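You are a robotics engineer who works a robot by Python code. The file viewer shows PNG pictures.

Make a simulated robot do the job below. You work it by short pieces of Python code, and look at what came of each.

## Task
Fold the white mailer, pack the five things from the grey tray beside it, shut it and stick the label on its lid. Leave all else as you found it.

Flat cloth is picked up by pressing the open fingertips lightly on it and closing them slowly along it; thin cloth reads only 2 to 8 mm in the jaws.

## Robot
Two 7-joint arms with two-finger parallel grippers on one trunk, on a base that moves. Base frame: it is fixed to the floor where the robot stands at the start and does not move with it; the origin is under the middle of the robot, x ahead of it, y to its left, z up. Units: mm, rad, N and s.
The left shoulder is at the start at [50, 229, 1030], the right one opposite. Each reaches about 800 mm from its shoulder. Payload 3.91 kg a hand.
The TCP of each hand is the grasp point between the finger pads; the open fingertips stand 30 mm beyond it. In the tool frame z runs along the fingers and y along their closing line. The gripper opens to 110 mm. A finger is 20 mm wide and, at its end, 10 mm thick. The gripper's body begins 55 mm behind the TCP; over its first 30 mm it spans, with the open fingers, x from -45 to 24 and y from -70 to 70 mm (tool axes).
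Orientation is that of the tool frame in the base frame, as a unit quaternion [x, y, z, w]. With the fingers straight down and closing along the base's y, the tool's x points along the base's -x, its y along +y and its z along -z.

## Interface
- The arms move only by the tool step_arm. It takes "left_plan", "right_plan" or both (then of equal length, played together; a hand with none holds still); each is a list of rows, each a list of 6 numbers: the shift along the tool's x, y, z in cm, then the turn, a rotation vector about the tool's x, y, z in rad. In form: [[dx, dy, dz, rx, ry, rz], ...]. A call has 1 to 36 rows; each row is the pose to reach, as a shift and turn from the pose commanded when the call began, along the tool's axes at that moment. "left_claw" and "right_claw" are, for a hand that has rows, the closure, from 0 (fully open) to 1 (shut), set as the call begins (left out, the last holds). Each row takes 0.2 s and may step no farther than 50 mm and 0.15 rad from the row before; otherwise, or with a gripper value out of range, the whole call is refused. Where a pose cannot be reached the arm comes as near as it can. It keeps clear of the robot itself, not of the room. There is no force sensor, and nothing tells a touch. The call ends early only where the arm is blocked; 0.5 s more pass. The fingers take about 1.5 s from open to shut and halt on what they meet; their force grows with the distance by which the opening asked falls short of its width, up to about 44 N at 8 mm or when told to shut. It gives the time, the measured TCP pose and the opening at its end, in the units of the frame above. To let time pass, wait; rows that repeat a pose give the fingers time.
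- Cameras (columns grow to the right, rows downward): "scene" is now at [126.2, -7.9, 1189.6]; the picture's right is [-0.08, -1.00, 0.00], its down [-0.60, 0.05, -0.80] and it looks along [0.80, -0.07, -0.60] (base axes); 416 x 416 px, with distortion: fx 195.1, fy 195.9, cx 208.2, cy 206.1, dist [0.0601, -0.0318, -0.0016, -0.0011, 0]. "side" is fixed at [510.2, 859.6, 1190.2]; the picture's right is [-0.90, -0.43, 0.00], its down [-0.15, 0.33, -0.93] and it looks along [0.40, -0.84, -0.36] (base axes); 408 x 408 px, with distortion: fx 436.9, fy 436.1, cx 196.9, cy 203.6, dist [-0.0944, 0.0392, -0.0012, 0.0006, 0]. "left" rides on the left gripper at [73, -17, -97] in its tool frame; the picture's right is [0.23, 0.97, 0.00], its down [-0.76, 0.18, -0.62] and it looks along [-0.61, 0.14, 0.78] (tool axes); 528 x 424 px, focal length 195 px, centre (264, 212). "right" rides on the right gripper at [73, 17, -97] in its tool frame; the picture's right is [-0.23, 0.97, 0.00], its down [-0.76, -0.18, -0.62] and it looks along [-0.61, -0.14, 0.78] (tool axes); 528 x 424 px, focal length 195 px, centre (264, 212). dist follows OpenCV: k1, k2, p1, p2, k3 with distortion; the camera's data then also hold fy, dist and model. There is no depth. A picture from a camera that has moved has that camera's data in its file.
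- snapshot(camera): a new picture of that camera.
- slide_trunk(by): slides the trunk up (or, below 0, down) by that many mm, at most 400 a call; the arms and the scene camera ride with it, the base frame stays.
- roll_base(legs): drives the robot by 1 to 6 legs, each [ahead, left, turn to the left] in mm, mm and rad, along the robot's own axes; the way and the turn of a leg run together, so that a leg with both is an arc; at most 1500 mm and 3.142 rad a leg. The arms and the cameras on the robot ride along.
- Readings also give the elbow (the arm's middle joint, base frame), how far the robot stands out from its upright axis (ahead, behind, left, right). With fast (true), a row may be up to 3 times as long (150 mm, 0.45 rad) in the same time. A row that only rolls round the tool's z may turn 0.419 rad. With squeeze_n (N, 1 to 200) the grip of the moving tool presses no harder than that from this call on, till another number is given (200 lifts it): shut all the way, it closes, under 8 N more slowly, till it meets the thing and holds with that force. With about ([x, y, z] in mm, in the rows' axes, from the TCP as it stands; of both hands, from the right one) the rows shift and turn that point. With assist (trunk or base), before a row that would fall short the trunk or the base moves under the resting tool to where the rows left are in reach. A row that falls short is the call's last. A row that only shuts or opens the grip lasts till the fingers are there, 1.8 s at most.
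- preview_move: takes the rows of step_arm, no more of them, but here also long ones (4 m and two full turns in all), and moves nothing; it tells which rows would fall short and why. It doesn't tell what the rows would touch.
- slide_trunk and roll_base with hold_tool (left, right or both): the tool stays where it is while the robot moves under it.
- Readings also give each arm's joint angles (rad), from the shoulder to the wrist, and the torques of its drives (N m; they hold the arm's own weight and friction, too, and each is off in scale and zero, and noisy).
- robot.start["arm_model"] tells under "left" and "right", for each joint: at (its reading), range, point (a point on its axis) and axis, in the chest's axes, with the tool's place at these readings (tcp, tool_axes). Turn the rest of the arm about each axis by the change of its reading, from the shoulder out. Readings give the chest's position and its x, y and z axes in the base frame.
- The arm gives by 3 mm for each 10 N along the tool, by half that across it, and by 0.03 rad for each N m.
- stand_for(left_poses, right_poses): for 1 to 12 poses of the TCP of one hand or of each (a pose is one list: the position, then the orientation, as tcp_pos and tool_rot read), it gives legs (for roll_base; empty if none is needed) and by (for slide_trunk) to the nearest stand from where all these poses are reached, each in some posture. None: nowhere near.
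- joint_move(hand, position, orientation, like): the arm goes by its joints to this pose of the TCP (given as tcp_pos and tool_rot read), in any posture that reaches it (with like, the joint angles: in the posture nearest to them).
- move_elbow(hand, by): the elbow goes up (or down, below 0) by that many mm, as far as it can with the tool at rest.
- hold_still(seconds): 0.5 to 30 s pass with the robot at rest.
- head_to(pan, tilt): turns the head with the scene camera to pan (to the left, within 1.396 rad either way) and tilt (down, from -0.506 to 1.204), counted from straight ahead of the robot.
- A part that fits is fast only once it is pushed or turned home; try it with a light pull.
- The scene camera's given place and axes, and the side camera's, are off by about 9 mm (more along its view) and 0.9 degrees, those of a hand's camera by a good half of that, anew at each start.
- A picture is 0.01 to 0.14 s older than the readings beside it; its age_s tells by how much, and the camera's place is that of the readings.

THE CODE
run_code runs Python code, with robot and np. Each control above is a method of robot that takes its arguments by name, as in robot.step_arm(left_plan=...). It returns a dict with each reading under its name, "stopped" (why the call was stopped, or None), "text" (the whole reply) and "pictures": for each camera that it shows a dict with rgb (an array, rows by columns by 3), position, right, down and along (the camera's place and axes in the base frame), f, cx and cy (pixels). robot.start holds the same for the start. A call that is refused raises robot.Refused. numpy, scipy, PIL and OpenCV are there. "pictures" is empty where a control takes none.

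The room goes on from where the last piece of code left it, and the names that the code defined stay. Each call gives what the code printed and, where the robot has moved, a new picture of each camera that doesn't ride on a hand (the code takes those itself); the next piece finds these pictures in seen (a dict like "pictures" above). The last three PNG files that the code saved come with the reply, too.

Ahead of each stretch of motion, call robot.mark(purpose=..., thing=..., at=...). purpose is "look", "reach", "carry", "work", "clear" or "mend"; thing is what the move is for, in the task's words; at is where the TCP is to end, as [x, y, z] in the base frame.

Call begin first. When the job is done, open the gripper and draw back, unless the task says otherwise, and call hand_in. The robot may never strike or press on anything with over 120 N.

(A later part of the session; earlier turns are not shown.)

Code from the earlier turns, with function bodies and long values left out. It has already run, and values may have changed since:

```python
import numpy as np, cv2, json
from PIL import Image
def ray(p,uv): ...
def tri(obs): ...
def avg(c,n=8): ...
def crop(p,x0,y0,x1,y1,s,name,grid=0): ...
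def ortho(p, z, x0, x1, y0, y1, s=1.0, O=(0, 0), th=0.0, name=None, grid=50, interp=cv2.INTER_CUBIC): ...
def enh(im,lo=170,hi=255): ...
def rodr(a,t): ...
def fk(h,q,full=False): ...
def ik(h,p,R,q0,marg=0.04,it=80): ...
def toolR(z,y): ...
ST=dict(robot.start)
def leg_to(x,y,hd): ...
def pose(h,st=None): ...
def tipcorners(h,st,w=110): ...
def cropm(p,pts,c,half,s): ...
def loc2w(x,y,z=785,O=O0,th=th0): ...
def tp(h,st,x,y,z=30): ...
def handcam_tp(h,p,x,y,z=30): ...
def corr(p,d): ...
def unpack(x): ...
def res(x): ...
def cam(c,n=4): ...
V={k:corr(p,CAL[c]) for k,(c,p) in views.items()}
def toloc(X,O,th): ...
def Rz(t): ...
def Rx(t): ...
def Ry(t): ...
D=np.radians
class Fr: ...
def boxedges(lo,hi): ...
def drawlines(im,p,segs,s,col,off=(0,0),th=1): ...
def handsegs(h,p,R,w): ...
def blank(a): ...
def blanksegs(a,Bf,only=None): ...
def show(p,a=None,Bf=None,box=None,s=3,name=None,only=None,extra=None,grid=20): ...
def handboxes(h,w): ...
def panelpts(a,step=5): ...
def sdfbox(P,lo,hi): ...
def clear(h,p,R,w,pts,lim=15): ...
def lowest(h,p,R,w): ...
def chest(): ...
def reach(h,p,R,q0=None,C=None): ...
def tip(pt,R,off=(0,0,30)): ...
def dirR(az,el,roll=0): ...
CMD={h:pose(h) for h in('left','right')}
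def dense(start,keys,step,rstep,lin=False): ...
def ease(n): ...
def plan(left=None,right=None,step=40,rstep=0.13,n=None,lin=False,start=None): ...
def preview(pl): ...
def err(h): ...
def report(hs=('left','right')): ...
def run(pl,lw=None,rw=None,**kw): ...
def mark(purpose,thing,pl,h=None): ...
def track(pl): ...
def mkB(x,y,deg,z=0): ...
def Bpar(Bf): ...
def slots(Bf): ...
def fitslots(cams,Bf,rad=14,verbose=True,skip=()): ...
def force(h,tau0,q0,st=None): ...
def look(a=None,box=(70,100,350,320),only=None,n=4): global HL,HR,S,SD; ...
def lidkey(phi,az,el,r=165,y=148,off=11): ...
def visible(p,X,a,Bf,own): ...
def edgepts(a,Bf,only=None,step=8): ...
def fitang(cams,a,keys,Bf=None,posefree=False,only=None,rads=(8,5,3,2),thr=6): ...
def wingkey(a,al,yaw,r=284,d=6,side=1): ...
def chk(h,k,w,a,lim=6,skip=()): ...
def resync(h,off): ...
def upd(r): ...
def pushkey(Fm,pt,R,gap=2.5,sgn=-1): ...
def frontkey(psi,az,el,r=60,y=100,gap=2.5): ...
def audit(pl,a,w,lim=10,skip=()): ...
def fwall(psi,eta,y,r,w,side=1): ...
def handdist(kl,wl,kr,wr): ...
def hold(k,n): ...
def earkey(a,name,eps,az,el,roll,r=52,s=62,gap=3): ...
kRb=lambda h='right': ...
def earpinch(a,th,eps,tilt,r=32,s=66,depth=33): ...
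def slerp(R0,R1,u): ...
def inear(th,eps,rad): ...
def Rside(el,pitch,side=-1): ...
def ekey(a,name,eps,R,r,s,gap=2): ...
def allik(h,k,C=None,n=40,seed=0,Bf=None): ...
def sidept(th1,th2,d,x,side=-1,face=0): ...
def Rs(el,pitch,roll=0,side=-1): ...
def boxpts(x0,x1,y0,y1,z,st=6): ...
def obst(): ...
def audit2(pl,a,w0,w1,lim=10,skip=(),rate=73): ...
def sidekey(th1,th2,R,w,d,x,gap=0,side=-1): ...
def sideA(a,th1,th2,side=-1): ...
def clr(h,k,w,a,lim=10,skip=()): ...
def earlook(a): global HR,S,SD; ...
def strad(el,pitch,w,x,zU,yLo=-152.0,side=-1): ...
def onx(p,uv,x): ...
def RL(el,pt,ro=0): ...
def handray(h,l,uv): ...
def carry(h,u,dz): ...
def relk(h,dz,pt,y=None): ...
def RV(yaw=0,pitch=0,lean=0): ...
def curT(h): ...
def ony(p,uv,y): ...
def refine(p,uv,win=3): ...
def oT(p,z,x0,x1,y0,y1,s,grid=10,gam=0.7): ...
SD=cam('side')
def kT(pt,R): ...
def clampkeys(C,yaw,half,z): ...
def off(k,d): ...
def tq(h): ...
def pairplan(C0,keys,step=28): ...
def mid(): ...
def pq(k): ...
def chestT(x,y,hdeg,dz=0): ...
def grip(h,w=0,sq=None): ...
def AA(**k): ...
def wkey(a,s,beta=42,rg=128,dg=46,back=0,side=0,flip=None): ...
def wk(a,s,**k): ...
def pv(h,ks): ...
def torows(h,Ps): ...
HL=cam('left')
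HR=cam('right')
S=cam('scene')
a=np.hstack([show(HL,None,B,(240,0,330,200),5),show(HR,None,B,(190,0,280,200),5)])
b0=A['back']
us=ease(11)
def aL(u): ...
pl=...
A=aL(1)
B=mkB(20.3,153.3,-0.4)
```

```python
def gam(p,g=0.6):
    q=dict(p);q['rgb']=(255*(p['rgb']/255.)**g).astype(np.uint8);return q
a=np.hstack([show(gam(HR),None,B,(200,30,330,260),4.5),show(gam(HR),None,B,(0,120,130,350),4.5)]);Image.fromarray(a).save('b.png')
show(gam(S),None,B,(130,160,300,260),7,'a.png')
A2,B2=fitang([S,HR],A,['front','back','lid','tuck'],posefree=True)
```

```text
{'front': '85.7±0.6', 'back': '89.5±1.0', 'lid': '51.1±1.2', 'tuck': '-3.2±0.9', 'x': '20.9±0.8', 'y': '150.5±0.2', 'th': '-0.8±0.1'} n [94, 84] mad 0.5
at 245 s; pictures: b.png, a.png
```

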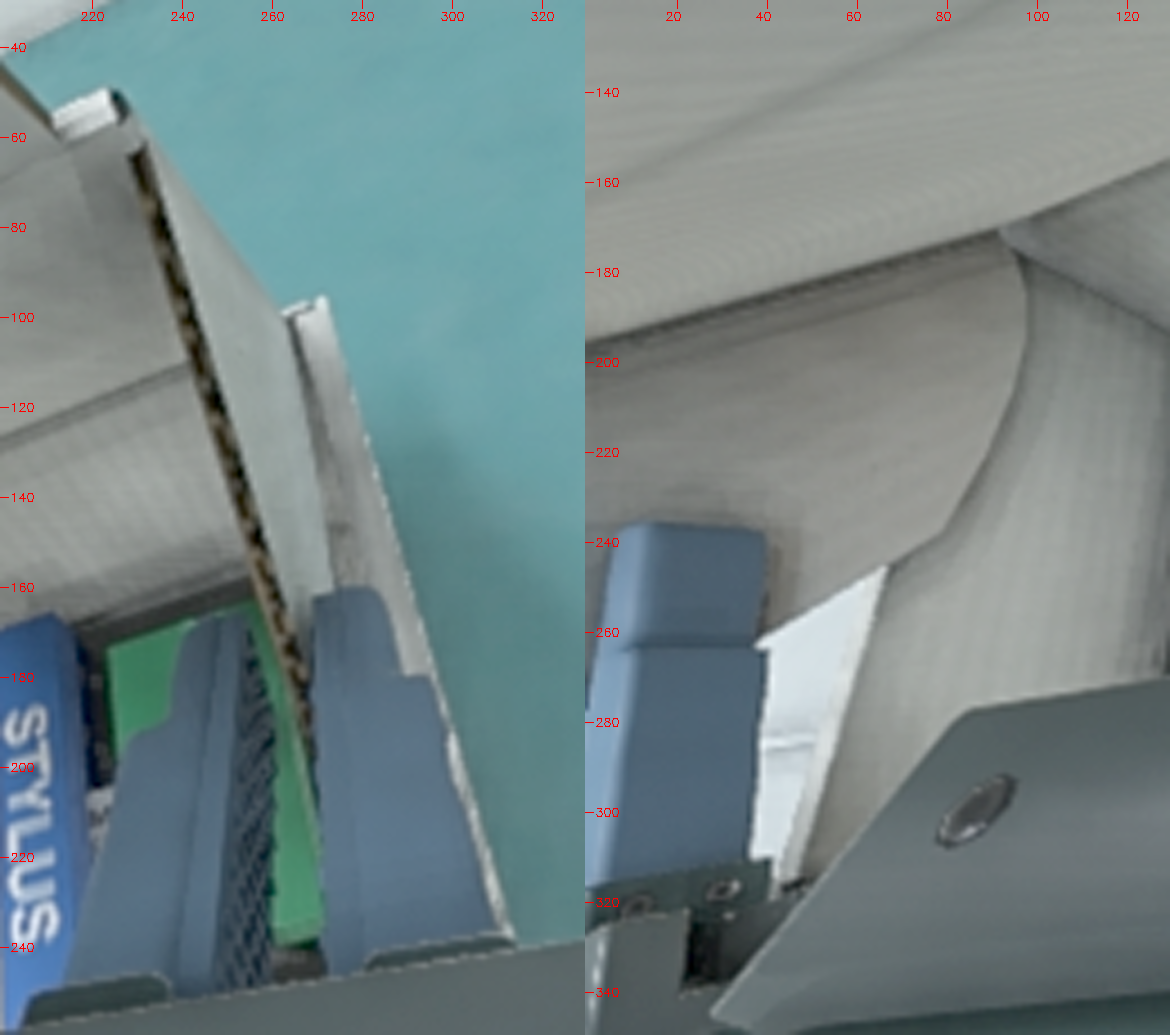

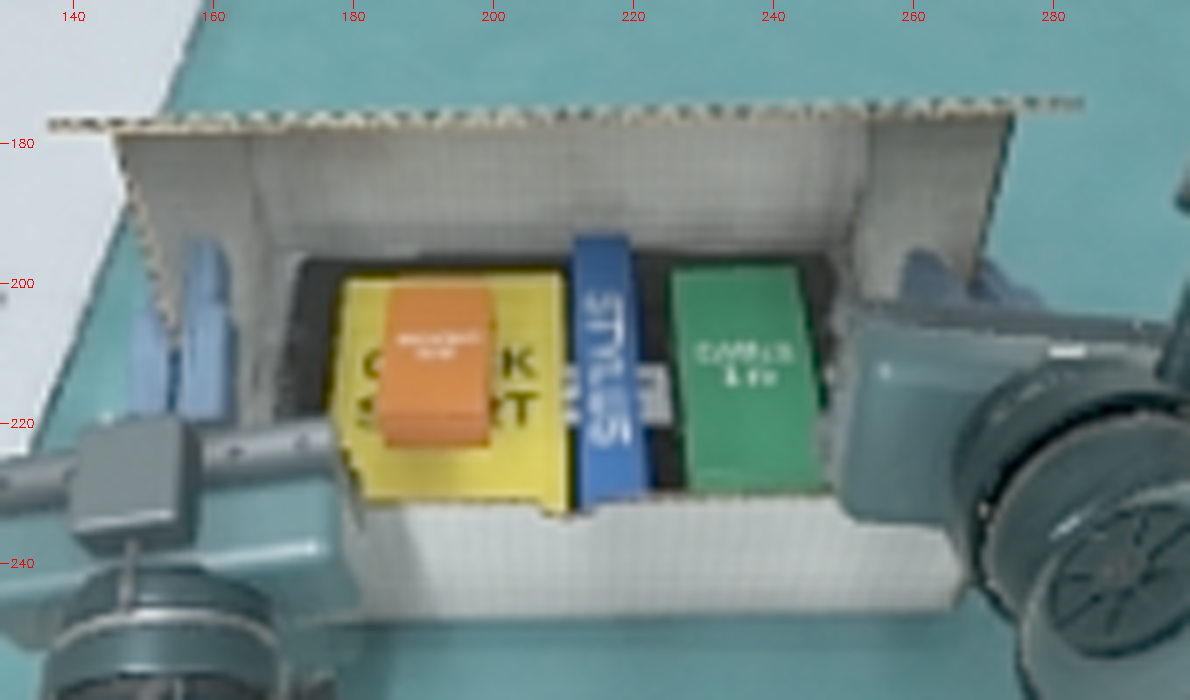

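```python
A['back']=89.3;A['lid']=50.7;A['tuck']=0;A['front']=87;B=mkB(20.5,152,-0.6)
def RRp(P,lean=0):
    z=np.array([np.sin(D(P))*np.cos(D(lean)),-np.sin(D(lean)),-np.cos(D(P))*np.cos(D(lean))]);x=np.array([np.cos(D(P)),0,np.sin(D(P))])
    return np.stack([x,np.cross(z,x),z],1)
def kB(pt,R): return B.pose(*tip(pt,R))
def tuckkey(a,t,P,y=-20,gap=2.5):
    "closed right fingertip on the tuck's outer face, the touching edge at t from the crease"
    Ft=blank(a)['tuck'][1];R=RRp(P);n=-Ft.R[:,2];c=Ft.w(np.array([376+t,y,0]))+n*gap
    e=R[:,0]*10*(1 if R[:,0]@n<0 else -1)
    return tip(c-e,R)
p,R=CMD['right'];k1=(p-R[:,2]*34,R)
kl=(B.l(pose('left')[0]),B.R.T@pose('left')[1])
for tau in(60,70,80,85,90,95,100): print(tau,clr('left',kl,2.5,AA(tuck=tau),30,skip=[n for n in list(blank(A))+list(obst()) if n!='tuck'])[:2])
ks=[k1+(20,),kB((-112,-105,185),RRp(47,16)),kB((-128,-65,250),RRp(27,14)),kB((-100,-32,282),RRp(21,5)),B.pose(*tuckkey(A,62,20,gap=9))+(25,)]
pl=plan(None,ks,step=38)
preview(pl);audit2(pl,A,8,8,lim=16,skip=('wR',))
q=np.array(ST['right_joint angles'])
for p,R in pl['right']:
    q,e=reach('right',p,R,q);print(B.l(p+30*R[:,2]).round(),q.round(2),round(e,3),handdist(CMD['left'],3,(p,R),8))
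```

```text
60 [(19.6, 'tuck', 'house')]
70 [(15.2, 'tuck', 'house'), (24.2, 'tuck', 'rail')]
80 [(12.8, 'tuck', 'rail'), (21.0, 'tuck', 'house')]
85 [(10.3, 'tuck', 'rail'), (23.3, 'tuck', 'F-')]
90 [(12.3, 'tuck', 'rail'), (18.0, 'tuck', 'F-')]
95 [(13.2, 'tuck', 'F-'), (17.0, 'tuck', 'rail')]
100 [(8.8, 'tuck', 'F-'), (16.0, 'tuck', 'F+')]
preview 12 rows: right hand would fall short: row 2, 3, 4 (row 2: joint 4, 5 at its end (1 is at the shoulder); short by 7.0 mm and 0.0 rad; another posture of the arm reaches the last pose; with assist the robot looks for a place from which the rows are in reach)
right 1 [ -73. -128.  144.] w8 [] ik 0.053 elbow [-129. -171.  421.]
right 2 [ -86. -126.  154.] w8 [] ik 0.07 elbow [-129. -160.  431.]
right 3 [ -97. -120.  164.] w8 [] ik 0.047 elbow [-131. -150.  445.]
right 7 [-127.  -74.  238.] w8 [(16.0, 'tuck', 'f-')] ik 0.0 elbow [-150. -151.  487.]
right 8 [-124.  -55.  262.] w8 [(7.4, 'tuck', 'f-'), (8.4, 'tuck', 'f-'), (8.6, 'tuck', 'f+')] ik 0.0 elbow [-152. -153.  490.]
right 9 [-102.  -33.  282.] w8 [(12.3, 'tuck', 'f-'), (15.0, 'tuck', 'f+')] ik 0.0 elbow [-150. -159.  483.]
right 10 [-87. -23. 272.] w8 [(15.8, 'tuck', 'f-'), (16.0, 'tuck', 'f-')] ik 0.0 elbow [-145. -163.  470.]
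right 11 [-81. -20. 258.] w8 [(9.2, 'tuck', 'f+'), (9.2, 'tuck', 'f-'), (12.5, 'tuck', 'f-')] ik 0.0 elbow [-141. -167.  460.]
[ -56. -128.  136.] [ 1.9   0.38 -2.39  2.47 -2.82  1.66  2.48] 0.001 (139.4, 'house', 'house')
[ -73. -128.  144.] [ 1.88  0.34 -2.35  2.47 -2.78  1.71  2.49] 0.053 (141.4, 'house', 'house')
[ -86. -126.  154.] [ 1.91  0.31 -2.24  2.47 -2.58  1.73  2.44] 0.07 (138.1, 'house', 'rail')
[ -97. -120.  164.] [ 1.94  0.28 -2.12  2.47 -2.33  1.75  2.38] 0.047 (129.0, 'wrist', 'house')
[-107. -111.  176.] [ 1.98  0.26 -2.    2.47 -2.12  1.78  2.33] 0.0 (119.4, 'wrist', 'house')
[-115. -102.  191.] [ 2.01  0.25 -1.89  2.4  -1.92  1.78  2.23] 0.0 (117.4, 'wrist', 'house')
[-122.  -89.  213.] [ 2.04  0.28 -1.77  2.34 -1.74  1.74  2.1 ] 0.0 (129.7, 'house', 'rail')
[-127.  -74.  238.] [ 2.07  0.29 -1.67  2.24 -1.58  1.74  1.96] 0.0 (147.6, 'house', 'rail')
[-124.  -55.  262.] [ 2.08  0.3  -1.6   2.13 -1.47  1.73  1.83] 0.0 (148.5, 'house', 'f-')
[-102.  -33.  282.] [ 2.05  0.32 -1.54  1.99 -1.44  1.68  1.68] 0.0 (149.3, 'house', 'f-')
[-87. -23. 272.] [ 2.    0.33 -1.54  1.96 -1.48  1.62  1.63] 0.0 (138.5, 'house', 'f-')
[-81. -20. 258.] [ 1.97  0.35 -1.56  1.97 -1.52  1.58  1.63] 0.0 (128.0, 'house', 'f-')
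at 245 s; pictures: scene, side
```

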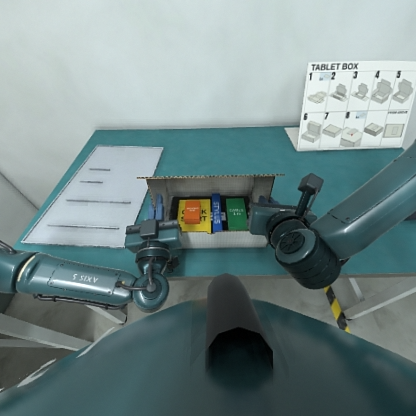

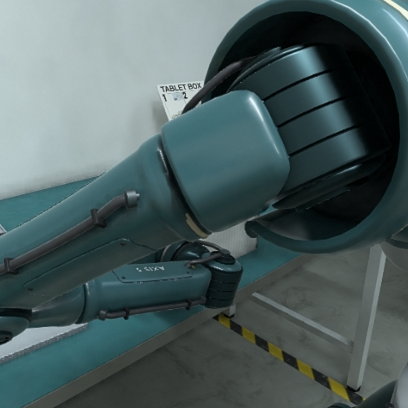

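```python
ks=[kB((-85,-127,133),RRp(51,10))+(22,),kB((-116,-105,175),RRp(41,16)),kB((-136,-65,250),RRp(25,13)),kB((-110,-34,288),RRp(20,5)),B.pose(*tuckkey(A,62,20,gap=9))+(25,)]
pl=plan(None,ks,step=38)
preview(pl);audit2(pl,A,8,8,lim=14,skip=('wR',))
for p,R in pl['right'][:4]: print(B.l(p+30*R[:,2]).round(),clr('right',(B.l(p),B.R.T@R),8,A,8))
for tau,t in[(0,64),(20,64),(40,64),(60,64),(70,64),(80,46),(95,50)]:
    a=AA(tuck=tau);k=tuckkey(a,t,20);print(tau,(k[0]+30*k[1][:,2]).round(1),clr('right',k,8,a,12)[:3],handdist(kl,3,k,8))
```

```text
preview 11 rows: every row is in reach
right 0 [ -55. -128.  132.] w8 [(12.6, 'tuck', 'cam'), (13.6, 'tuck', 'cam')] ik 0.0 elbow [-135. -189.  417.]
right 1 [ -70. -128.  132.] w8 [(12.0, 'tuck', 'cam')] ik 0.0 elbow [-133. -178.  424.]
right 7 [-122.  -44.  279.] w8 [(13.1, 'tuck', 'f-')] ik 0.0 elbow [-154. -158.  490.]
right 10 [-81. -20. 258.] w8 [(9.2, 'tuck', 'f+'), (9.2, 'tuck', 'f-'), (12.5, 'tuck', 'f-')] ik 0.0 elbow [-142. -167.  460.]
[ -55. -128.  132.] [(0.9, 'wR', 'f+'), (6.2, 'wR', 'f-'), (7.3, 'wR', 'F+')]
[ -70. -128.  132.] [(1.3, 'wR', 'f+'), (5.5, 'wR', 'f-')]
[ -87. -127.  133.] []
[-107. -114.  157.] []
0 [-87. -20. 254.] [(2.7, 'tuck', 'f+'), (2.7, 'tuck', 'f-')] (123.1, 'house', 'f-')
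20 [-98.9 -20.  235.2] [(2.7, 'tuck', 'f+'), (2.7, 'tuck', 'f-')] (107.5, 'house', 'f-')
40 [-103.6  -20.   213.4] [(2.7, 'tuck', 'f+'), (2.7, 'tuck', 'f-')] (94.1, 'house', 'f-')
60 [-119.4  -20.   184.6] [(2.5, 'tuck', 'f+'), (2.5, 'tuck', 'f-')] (81.7, 'house', 'f-')
70 [-115.1  -20.   174.3] [(2.6, 'tuck', 'f+'), (2.6, 'tuck', 'f-')] (80.3, 'house', 'f-')
80 [-95.2 -20.  176.4] [(2.7, 'tuck', 'f+'), (2.7, 'tuck', 'f-')] (83.6, 'house', 'F-')
95 [-89.1 -20.  164.6] [(2.5, 'tuck', 'f+'), (2.5, 'tuck', 'f-')] (81.2, 'house', 'F-')
at 245 s; pictures: scene, side
```

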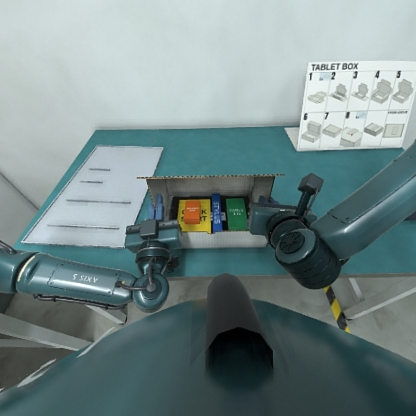

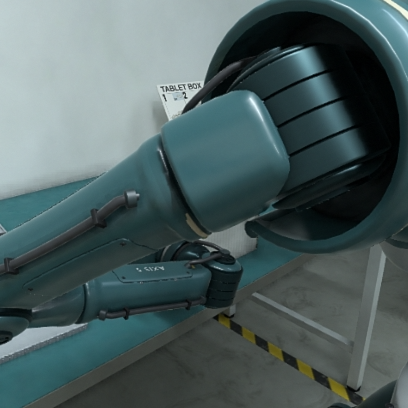

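```python
def tk(a,tc=62,P=20,y=-20,gap=2.5):
    n=-blank(a)['tuck'][1].R[:,2];near=RRp(P)[:,0]@n>0
    return B.pose(*tuckkey(a,tc+(10 if near else -10),P,y,gap))
ks=[kB((-85,-127,133),RRp(51,10))+(22,),kB((-116,-105,175),RRp(41,16)),kB((-138,-65,252),RRp(25,13)),kB((-114,-34,290),RRp(20,5)),tk(A,59,gap=9)+(28,)]
ks+=[tk(AA(tuck=t),tc)+(11,) for t,tc in[(8,59),(20,59),(35,60),(50,61),(62,62),(76,62),(90,62)]]
pl=plan(None,ks,step=38)
preview(pl)
for p,R in pl['right'][8:]: print(B.l(p+30*R[:,2]).round(),end='')
mark('work',"lid's tuck flap",pl);run(pl)
A['tuck']=90;A['wR']=89
report(['left'])
look(A,(90,110,340,310));V['S24']=S;V['HL24']=HL;V['HR24']=HR;V['SD24']=SD
print(tq('left'),tq('right'))
```

```text
preview 20 rows: every row is in reach
[-95. -24. 276.][-88. -20. 259.][-96. -20. 251.][-101.  -20.  242.][-106.  -20.  232.][-109.  -20.  221.][-110.  -20.  210.][-110.  -20.  199.][-108.  -20.  189.][-104.  -20.  179.][-98. -20. 170.][-94. -20. 166.]right tip(B) [-97.3 -20.7 169.1] err [-3.6 -0.6  3.2] [-0.    -0.001 -0.004] w 8.3 q [ 1.85  0.33 -1.72  2.09 -1.71  1.45  1.78] elb [-146. -316.  423.]
left tip(B) [-28.4 132.3 125.9] err [-2.5 -0.9  0.7] [-0.005 -0.012  0.002] w 2.3 q [ 0.95  0.66 -1.9   2.13 -0.9  -1.78  1.9 ] elb [-228.  402.  190.]
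[ 7.99  0.18  7.18  3.53 -0.69  0.07  0.04] [ 9.48 -0.12  4.79 -2.19 -0.86 -0.6   0.04]
at 250 s; pictures: scene, side, a.png, hands.png, side.png
```

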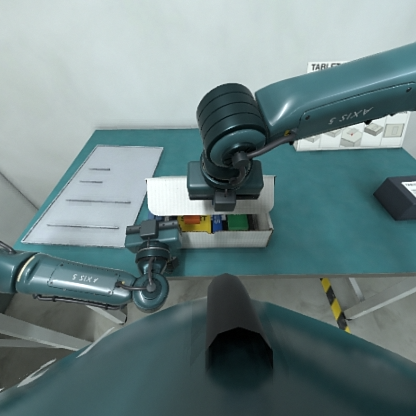

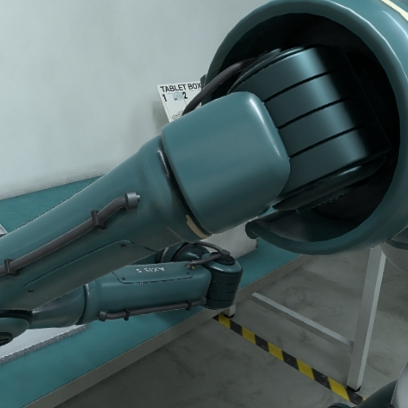

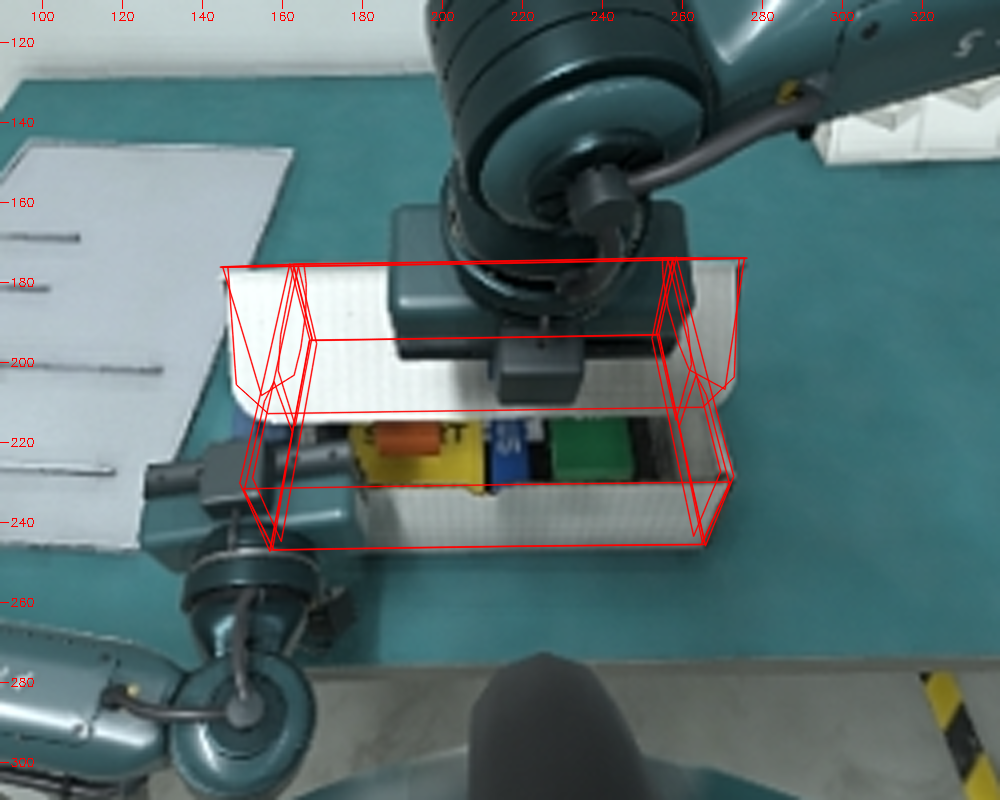

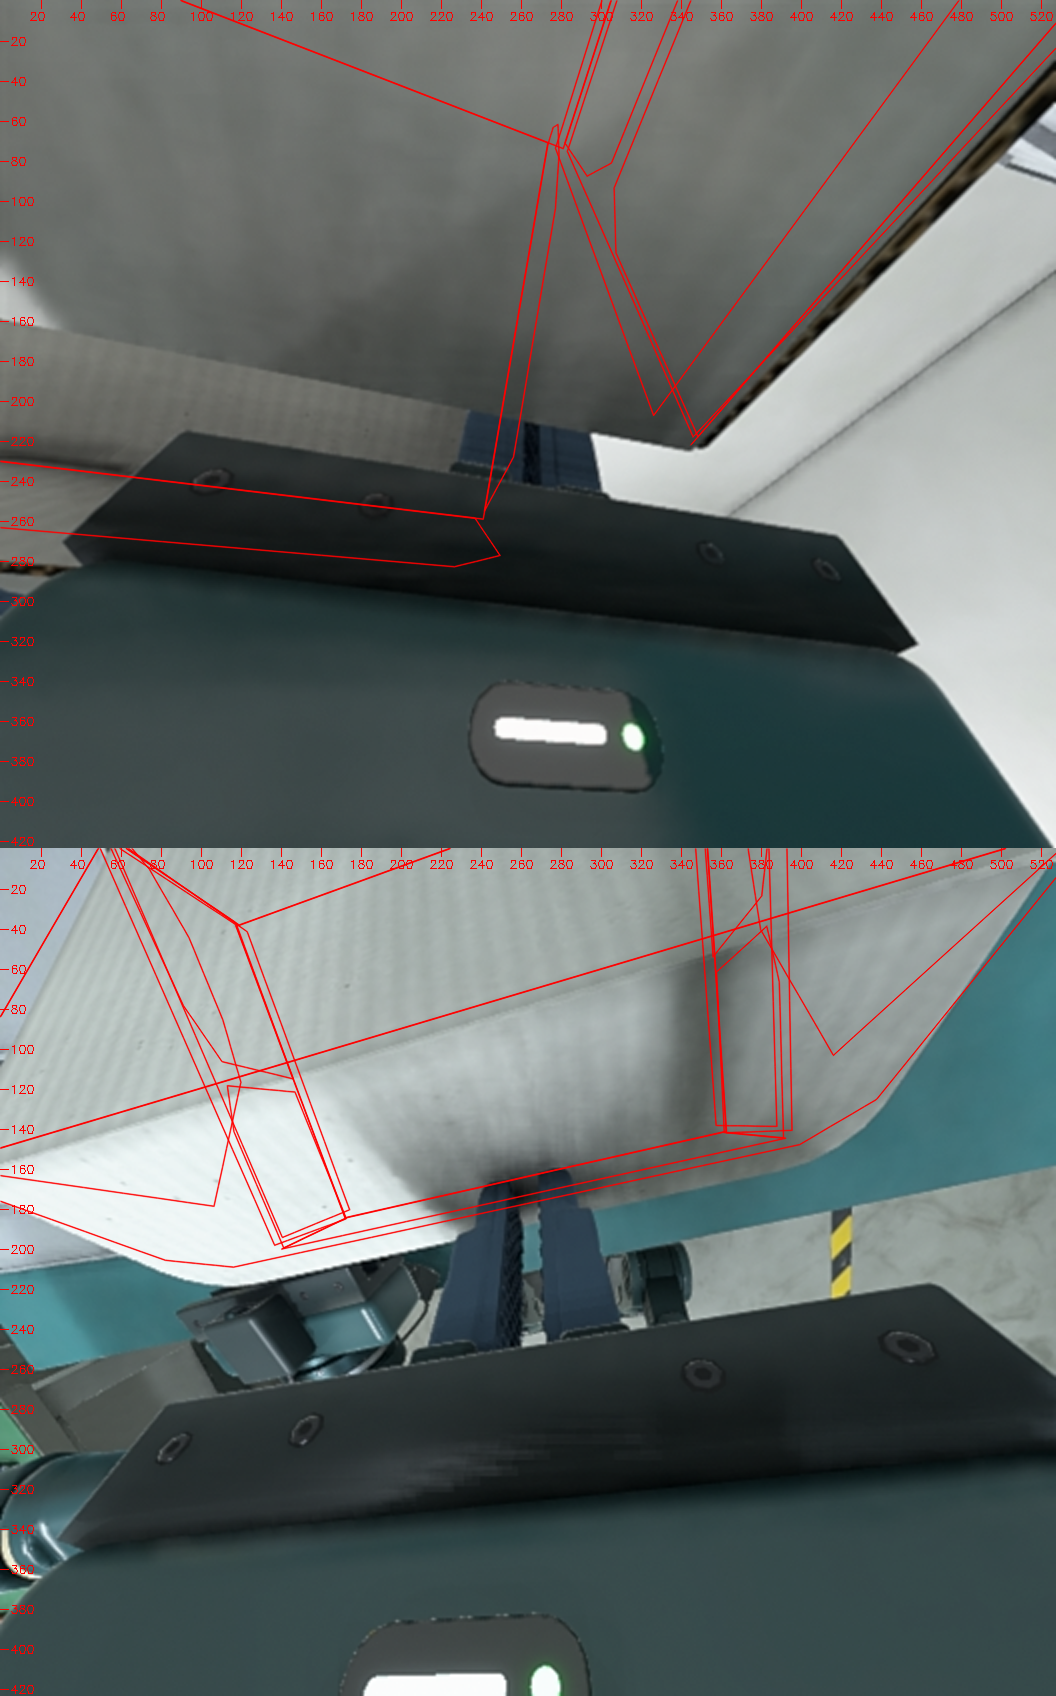

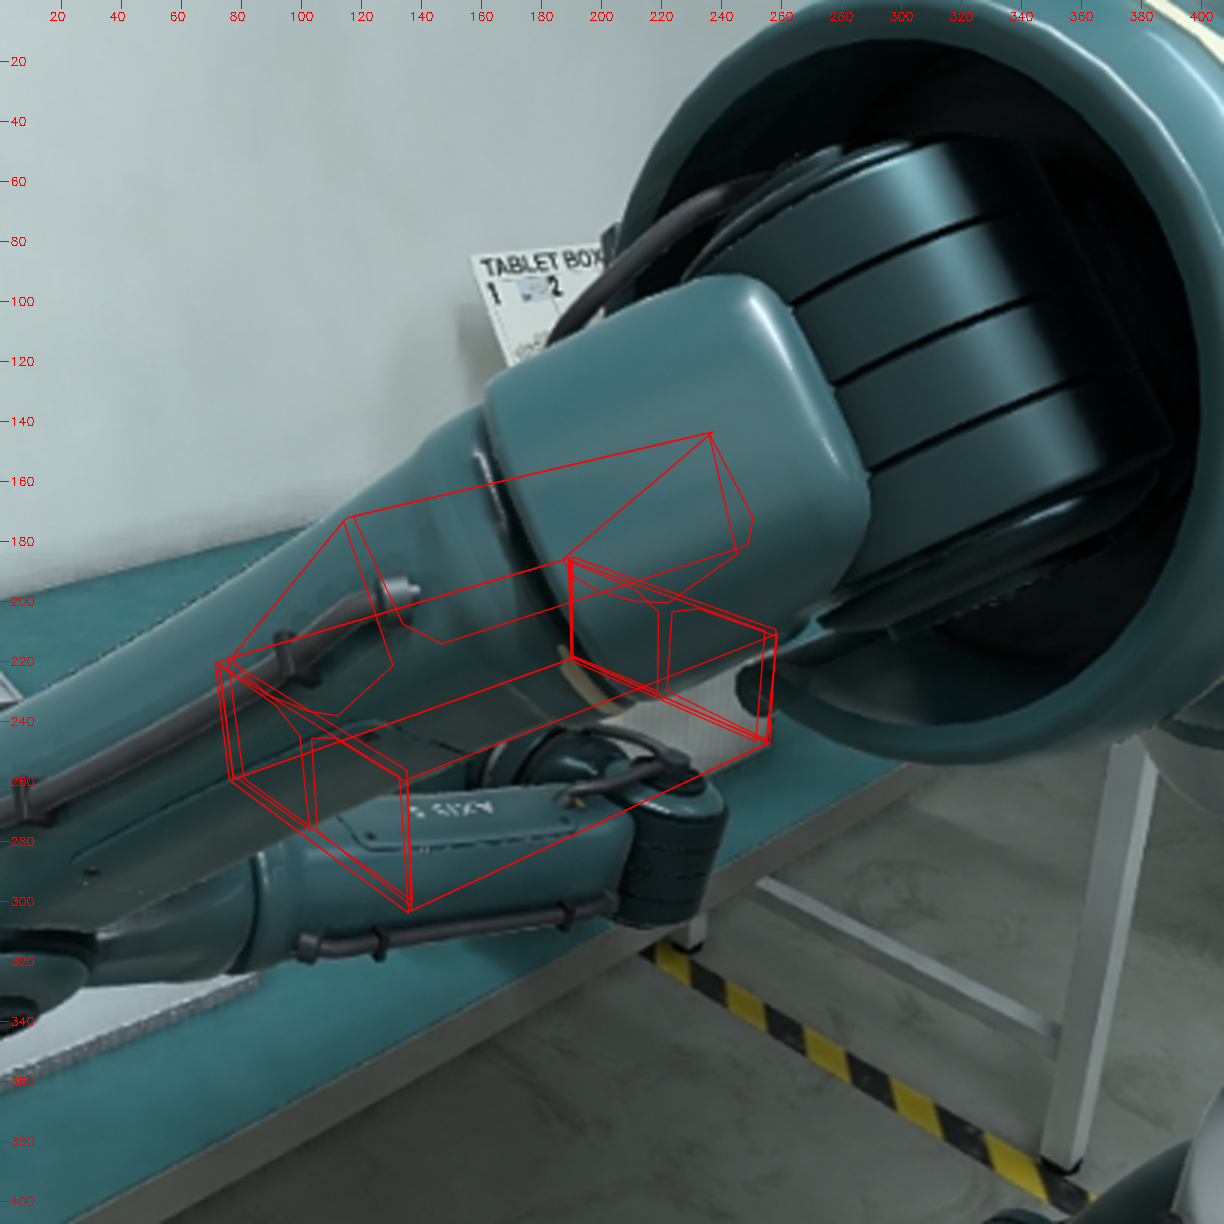

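```python
a=show(gam(HR,0.9),None,B,(90,80,440,240),3.4);Image.fromarray(a).save('b.png')
a=show(gam(S,1),None,B,(135,165,285,255),8,grid=5);Image.fromarray(a).save('a.png')
a=show(gam(HL,0.6),None,B,(0,130,380,320),3);Image.fromarray(a).save('c.png')
```

```text
at 250 s; pictures: b.png, a.png, c.png
```

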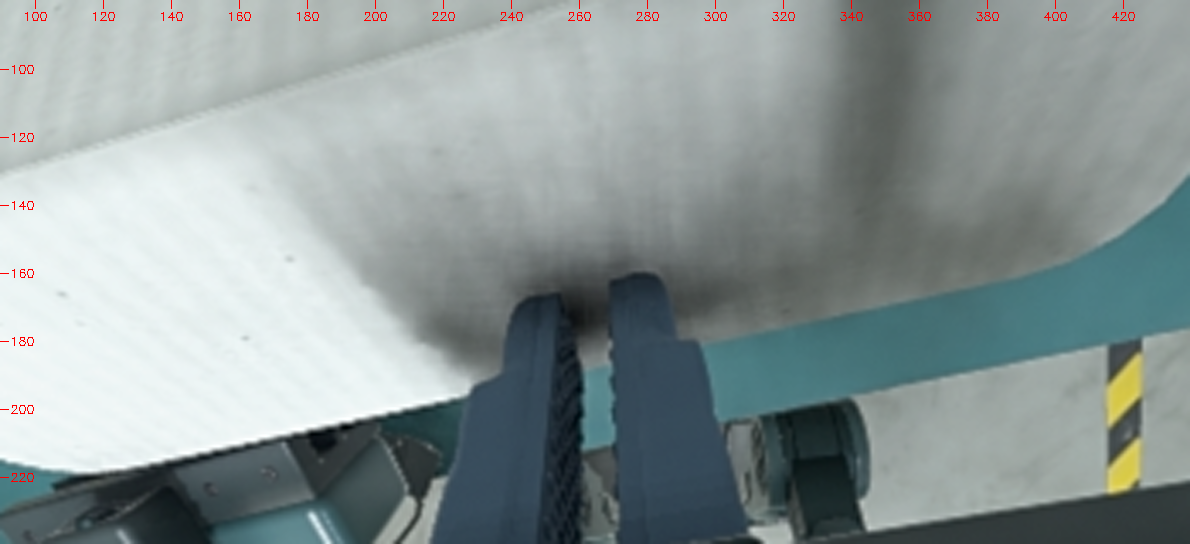

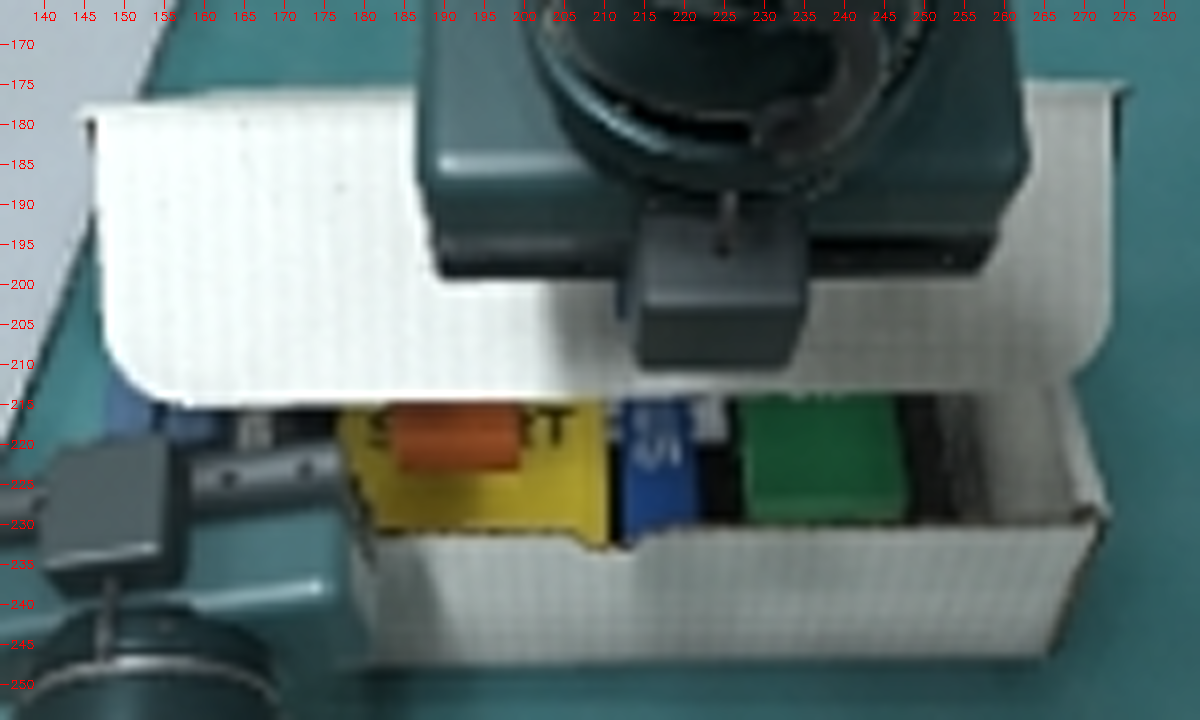

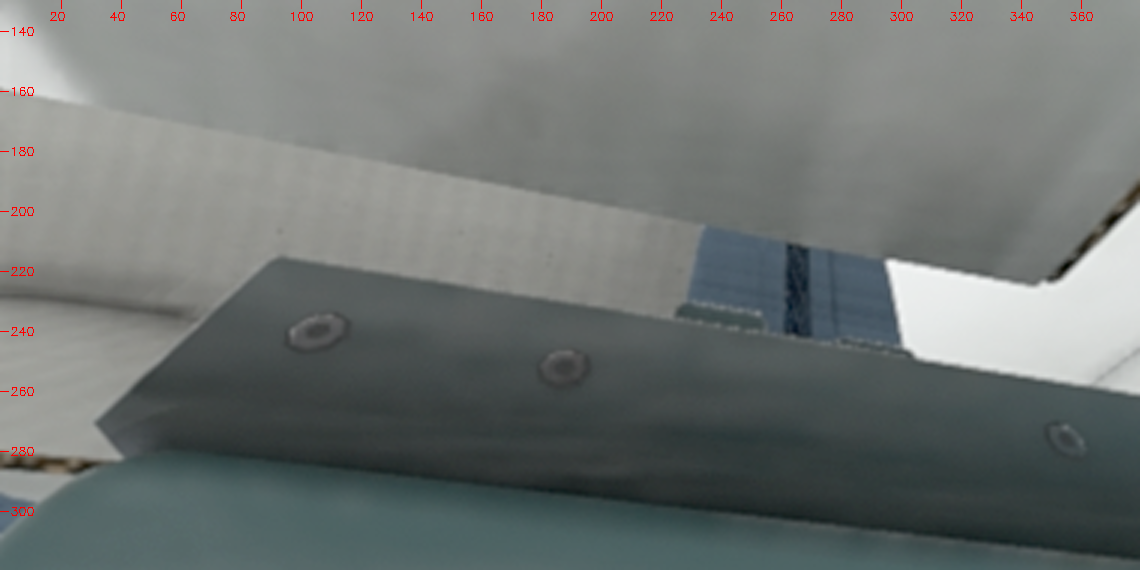

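```python
def linexz(obs):
    "line along B.y seen at pixels: returns x,z and residuals"
    M=[];b=[]
    for p,uv in obs:
        o=B.l(p['position']);d=B.R.T@ray(p,uv)[0];n=np.array([-d[2],d[0]]);n/=np.linalg.norm(n);M.append(n);b.append(n@o[[0,2]])
    M=np.array(M);b=np.array(b);x=np.linalg.lstsq(M,b,rcond=None)[0];return x.round(1),(M@x-b).round(1)
print('tuck tip',linexz([(S,(180,214.7)),(S,(245,213.3)),(HR,(200,202.3)),(HR,(330,173)),(HL,(10,286))]))
print('crease',linexz([(S,(152,177.6)),(S,(268,175.7)),(HR,(150,113)),(HR,(230,89)),(HL,(20,229.5))]))
print('front top',linexz([(S,(195,230.9)),(S,(240,230.2)),(HL,(100,178)),(HL,(220,202.3))]))
Ft=blank(A)['tuck'][1];print('model tip',Ft.w(np.array([454,0,-2.5])),'crease',Ft.w(np.array([376,0,0])),'front',blank(A)['front'][0])
p,R=pose('right');print('far edge',B.l(p+30*R[:,2]+10*R[:,0]))
print(A)
```

```text
tuck tip (array([-107.1,  150.8]), array([ 0.5, -0.5,  0.9, -0.8,  0.1]))
crease (array([-50.1, 203.4]), array([-0.6, -0.5,  0.9,  0.7,  0.9]))
front top (array([-104. ,   82.9]), array([ 0.1, -0.1,  0.2, -0.2]))
model tip [-101.04     0.     149.372] crease [-48.988   0.    207.516] front [[ -99.    -145.5      0.   ]
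 [ -99.     145.5      0.   ]
 [-103.292  145.5     81.888]
 [-103.292 -145.5     81.888]]
far edge [-87.926 -20.734 172.561]
{'back': 89.3, 'lid': 50.7, 'wL': 96, 'front': 87, 'efL': 90, 'efR': 90, 'ebL': 90, 'tuck': 90, 'ebR': 90, 'oR': 90, 'iR': 180, 'oL': 90, 'iL': 180, 'wR': 89}
at 250 s; pictures: none, as the robot has not moved
```

```python
A['lid']=51.8;A['tuck']=83
Hx=np.array([100,0,82.5]);uvec=lambda a:np.array([-np.sin(D(a)),0,np.cos(D(a))]);nvec=lambda a:np.array([np.cos(D(a)),0,np.sin(D(a))])
def lidpress(lam,R,r=163,y=88,gap=2.0):
    n=nvec(lam);cs=np.array([R@np.array([a,b,0]) for a in(-10,10) for b in(-10,10)]);e=cs[(cs@n).argmin()]
    return kB(Hx+r*uvec(lam)+np.array([0,y,0])+gap*n-e,R)
p,R=CMD['left'];k1=(p-R[:,2]*57,R)
RLp=dirR(-72,52)
ka=[k1+(26,),kB((-97,166,122),dirR(-27,-1))]
pla=plan(ka,None,step=36);pla={'left':hold(CMD['left'],1)+pla['left']}
kb=[kB((-80,182,160),dirR(-52,22)),kB((-44,155,218),dirR(-68,44)),kB((-26,100,216),RLp),lidpress(51.2,RLp,gap=3)+(16,)]
plb=plan(kb,None,step=38,start={'left':pla['left'][-1]})
pl={'left':pla['left']+plb['left']};preview(pl);audit2(pl,A,20,20,lim=12,skip=('tablet',))
for p,R in pl['left']: print(B.l(p+30*R[:,2]).round(),handdist((p,R),20,CMD['right'],8)[0],end='; ')
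print((B.R.T@lidpress(51,RLp)[1]).round(2))
```

```text
preview 22 rows: every row is in reach
left 0 [-26. 133. 125.] w20 [(7.6, 'tuck', 'rail'), (7.6, 'tuck', 'rail'), (9.0, 'wL', 'f-')] ik 0.0 elbow [-206.  554.  191.]
left 1 [-42. 131. 123.] w20 [(9.5, 'wL', 'f-'), (9.6, 'wL', 'F+'), (9.7, 'wL', 'f+')] ik 0.0 elbow [-209.  553.  186.]
left 2 [-70. 129. 119.] w20 [(9.7, 'wL', 'f+'), (9.8, 'wL', 'f+'), (10.1, 'wL', 'f-')] ik 0.0 elbow [-215.  549.  176.]
left 3 [-83. 128. 118.] w20 [(10.9, 'wL', 'f-'), (11.1, 'table', 'cam'), (11.2, 'wL', 'f+')] ik 0.0 elbow [-218.  552.  174.]
left 18 [-31. 115. 217.] w20 [(5.9, 'lid', 'f-'), (5.9, 'tuck', 'f-'), (6.0, 'lid', 'f-')] ik 0.0 elbow [-246.  635.  406.]
left 19 [-22.  94. 213.] w20 [(5.4, 'lid', 'f-'), (5.4, 'tuck', 'f-'), (7.3, 'lid', 'f-')] ik 0.0 elbow [-221.  614.  416.]
left 20 [-15.  85. 201.] w20 [(3.1, 'lid', 'f-'), (5.1, 'lid', 'f-'), (10.1, 'tuck', 'f-')] ik 0.0 elbow [-211.  607.  413.]
left 21 [-13.  84. 193.] w20 [(-0.2, 'lid', 'f-'), (1.1, 'lid', 'f-'), (6.1, 'lid', 'F-')] ik 0.0 elbow [-208.  605.  411.]
[-26. 133. 125.] 80.6; [-42. 131. 123.] 83.4; [-70. 129. 119.] 92.8; [-83. 128. 118.] 99.4; [-88. 131. 118.] 107.3; [-92. 137. 118.] 118.2; [-95. 147. 119.] 132.4; [-97. 159. 121.] 149.7; [-97. 166. 122.] 157.3; [-97. 170. 124.] 161.2; [-94. 176. 130.] 163.6; [-91. 180. 138.] 162.7; [-86. 181. 148.] 160.2; [-81. 182. 158.] 156.7; [-74. 181. 172.] 150.1; [-65. 175. 193.] 138.6; [-54. 166. 211.] 126.8; [-43. 154. 218.] 117.3; [-31. 115. 217.] 90.9; [-22.  94. 213.] 80.1; [-15.  85. 201.] 73.2; [-13.  84. 193.] 71.7; [[-0.24  0.95  0.19]
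 [ 0.75  0.31 -0.59]
 [-0.62 -0.   -0.79]]
at 250 s; pictures: scene, side
```

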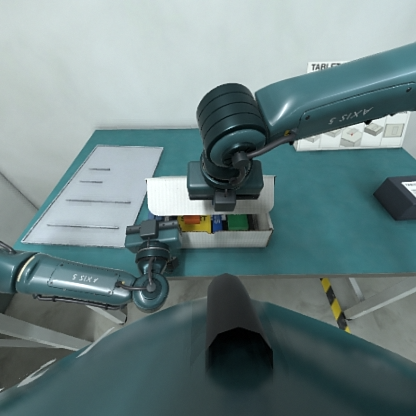

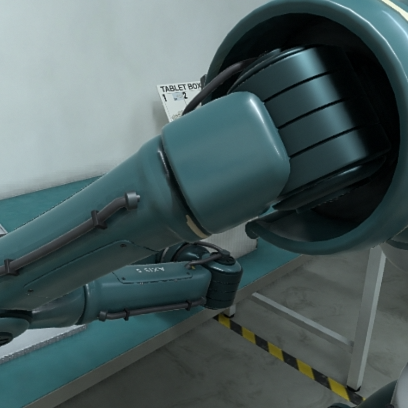

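```python
k1=off(k1,[0,0,3])
pla=plan([k1+(26,),kB((-97,166,124),dirR(-27,0))],None,step=36);pla={'left':hold(CMD['left'],1)+pla['left']}
mark('clear',"lid's left wing",pla);run(pla,lw=20,squeeze_n=200)
report(['right']);A['wL']=89
look(A,(90,110,340,310));V['S25']=S;V['HL25']=HL;V['HR25']=HR
print(tq('left'),tq('right'))
```

```text
left tip(B) [-97.6 166.2 123.9] err [-0.6  0.2 -0.1] [ 0.003 -0.003  0.   ] w 20.5 q [ 0.86  1.3  -1.88  2.38 -1.3  -0.96  2.15] elb [-362.  520.  274.]
right tip(B) [-98.2 -20.3 167.4] err [-4.4 -0.4  1.5] [ 0.004  0.004 -0.001] w 8.3 q [ 1.85  0.33 -1.72  2.1  -1.71  1.45  1.78] elb [-146. -316.  423.]
[ 4.11  2.68  5.71  3.82 -0.63 -0.89  0.01] [10.75  0.47  5.47 -2.63 -0.95 -0.32  0.01]
at 252 s; pictures: scene, side, a.png, hands.png, side.png
```

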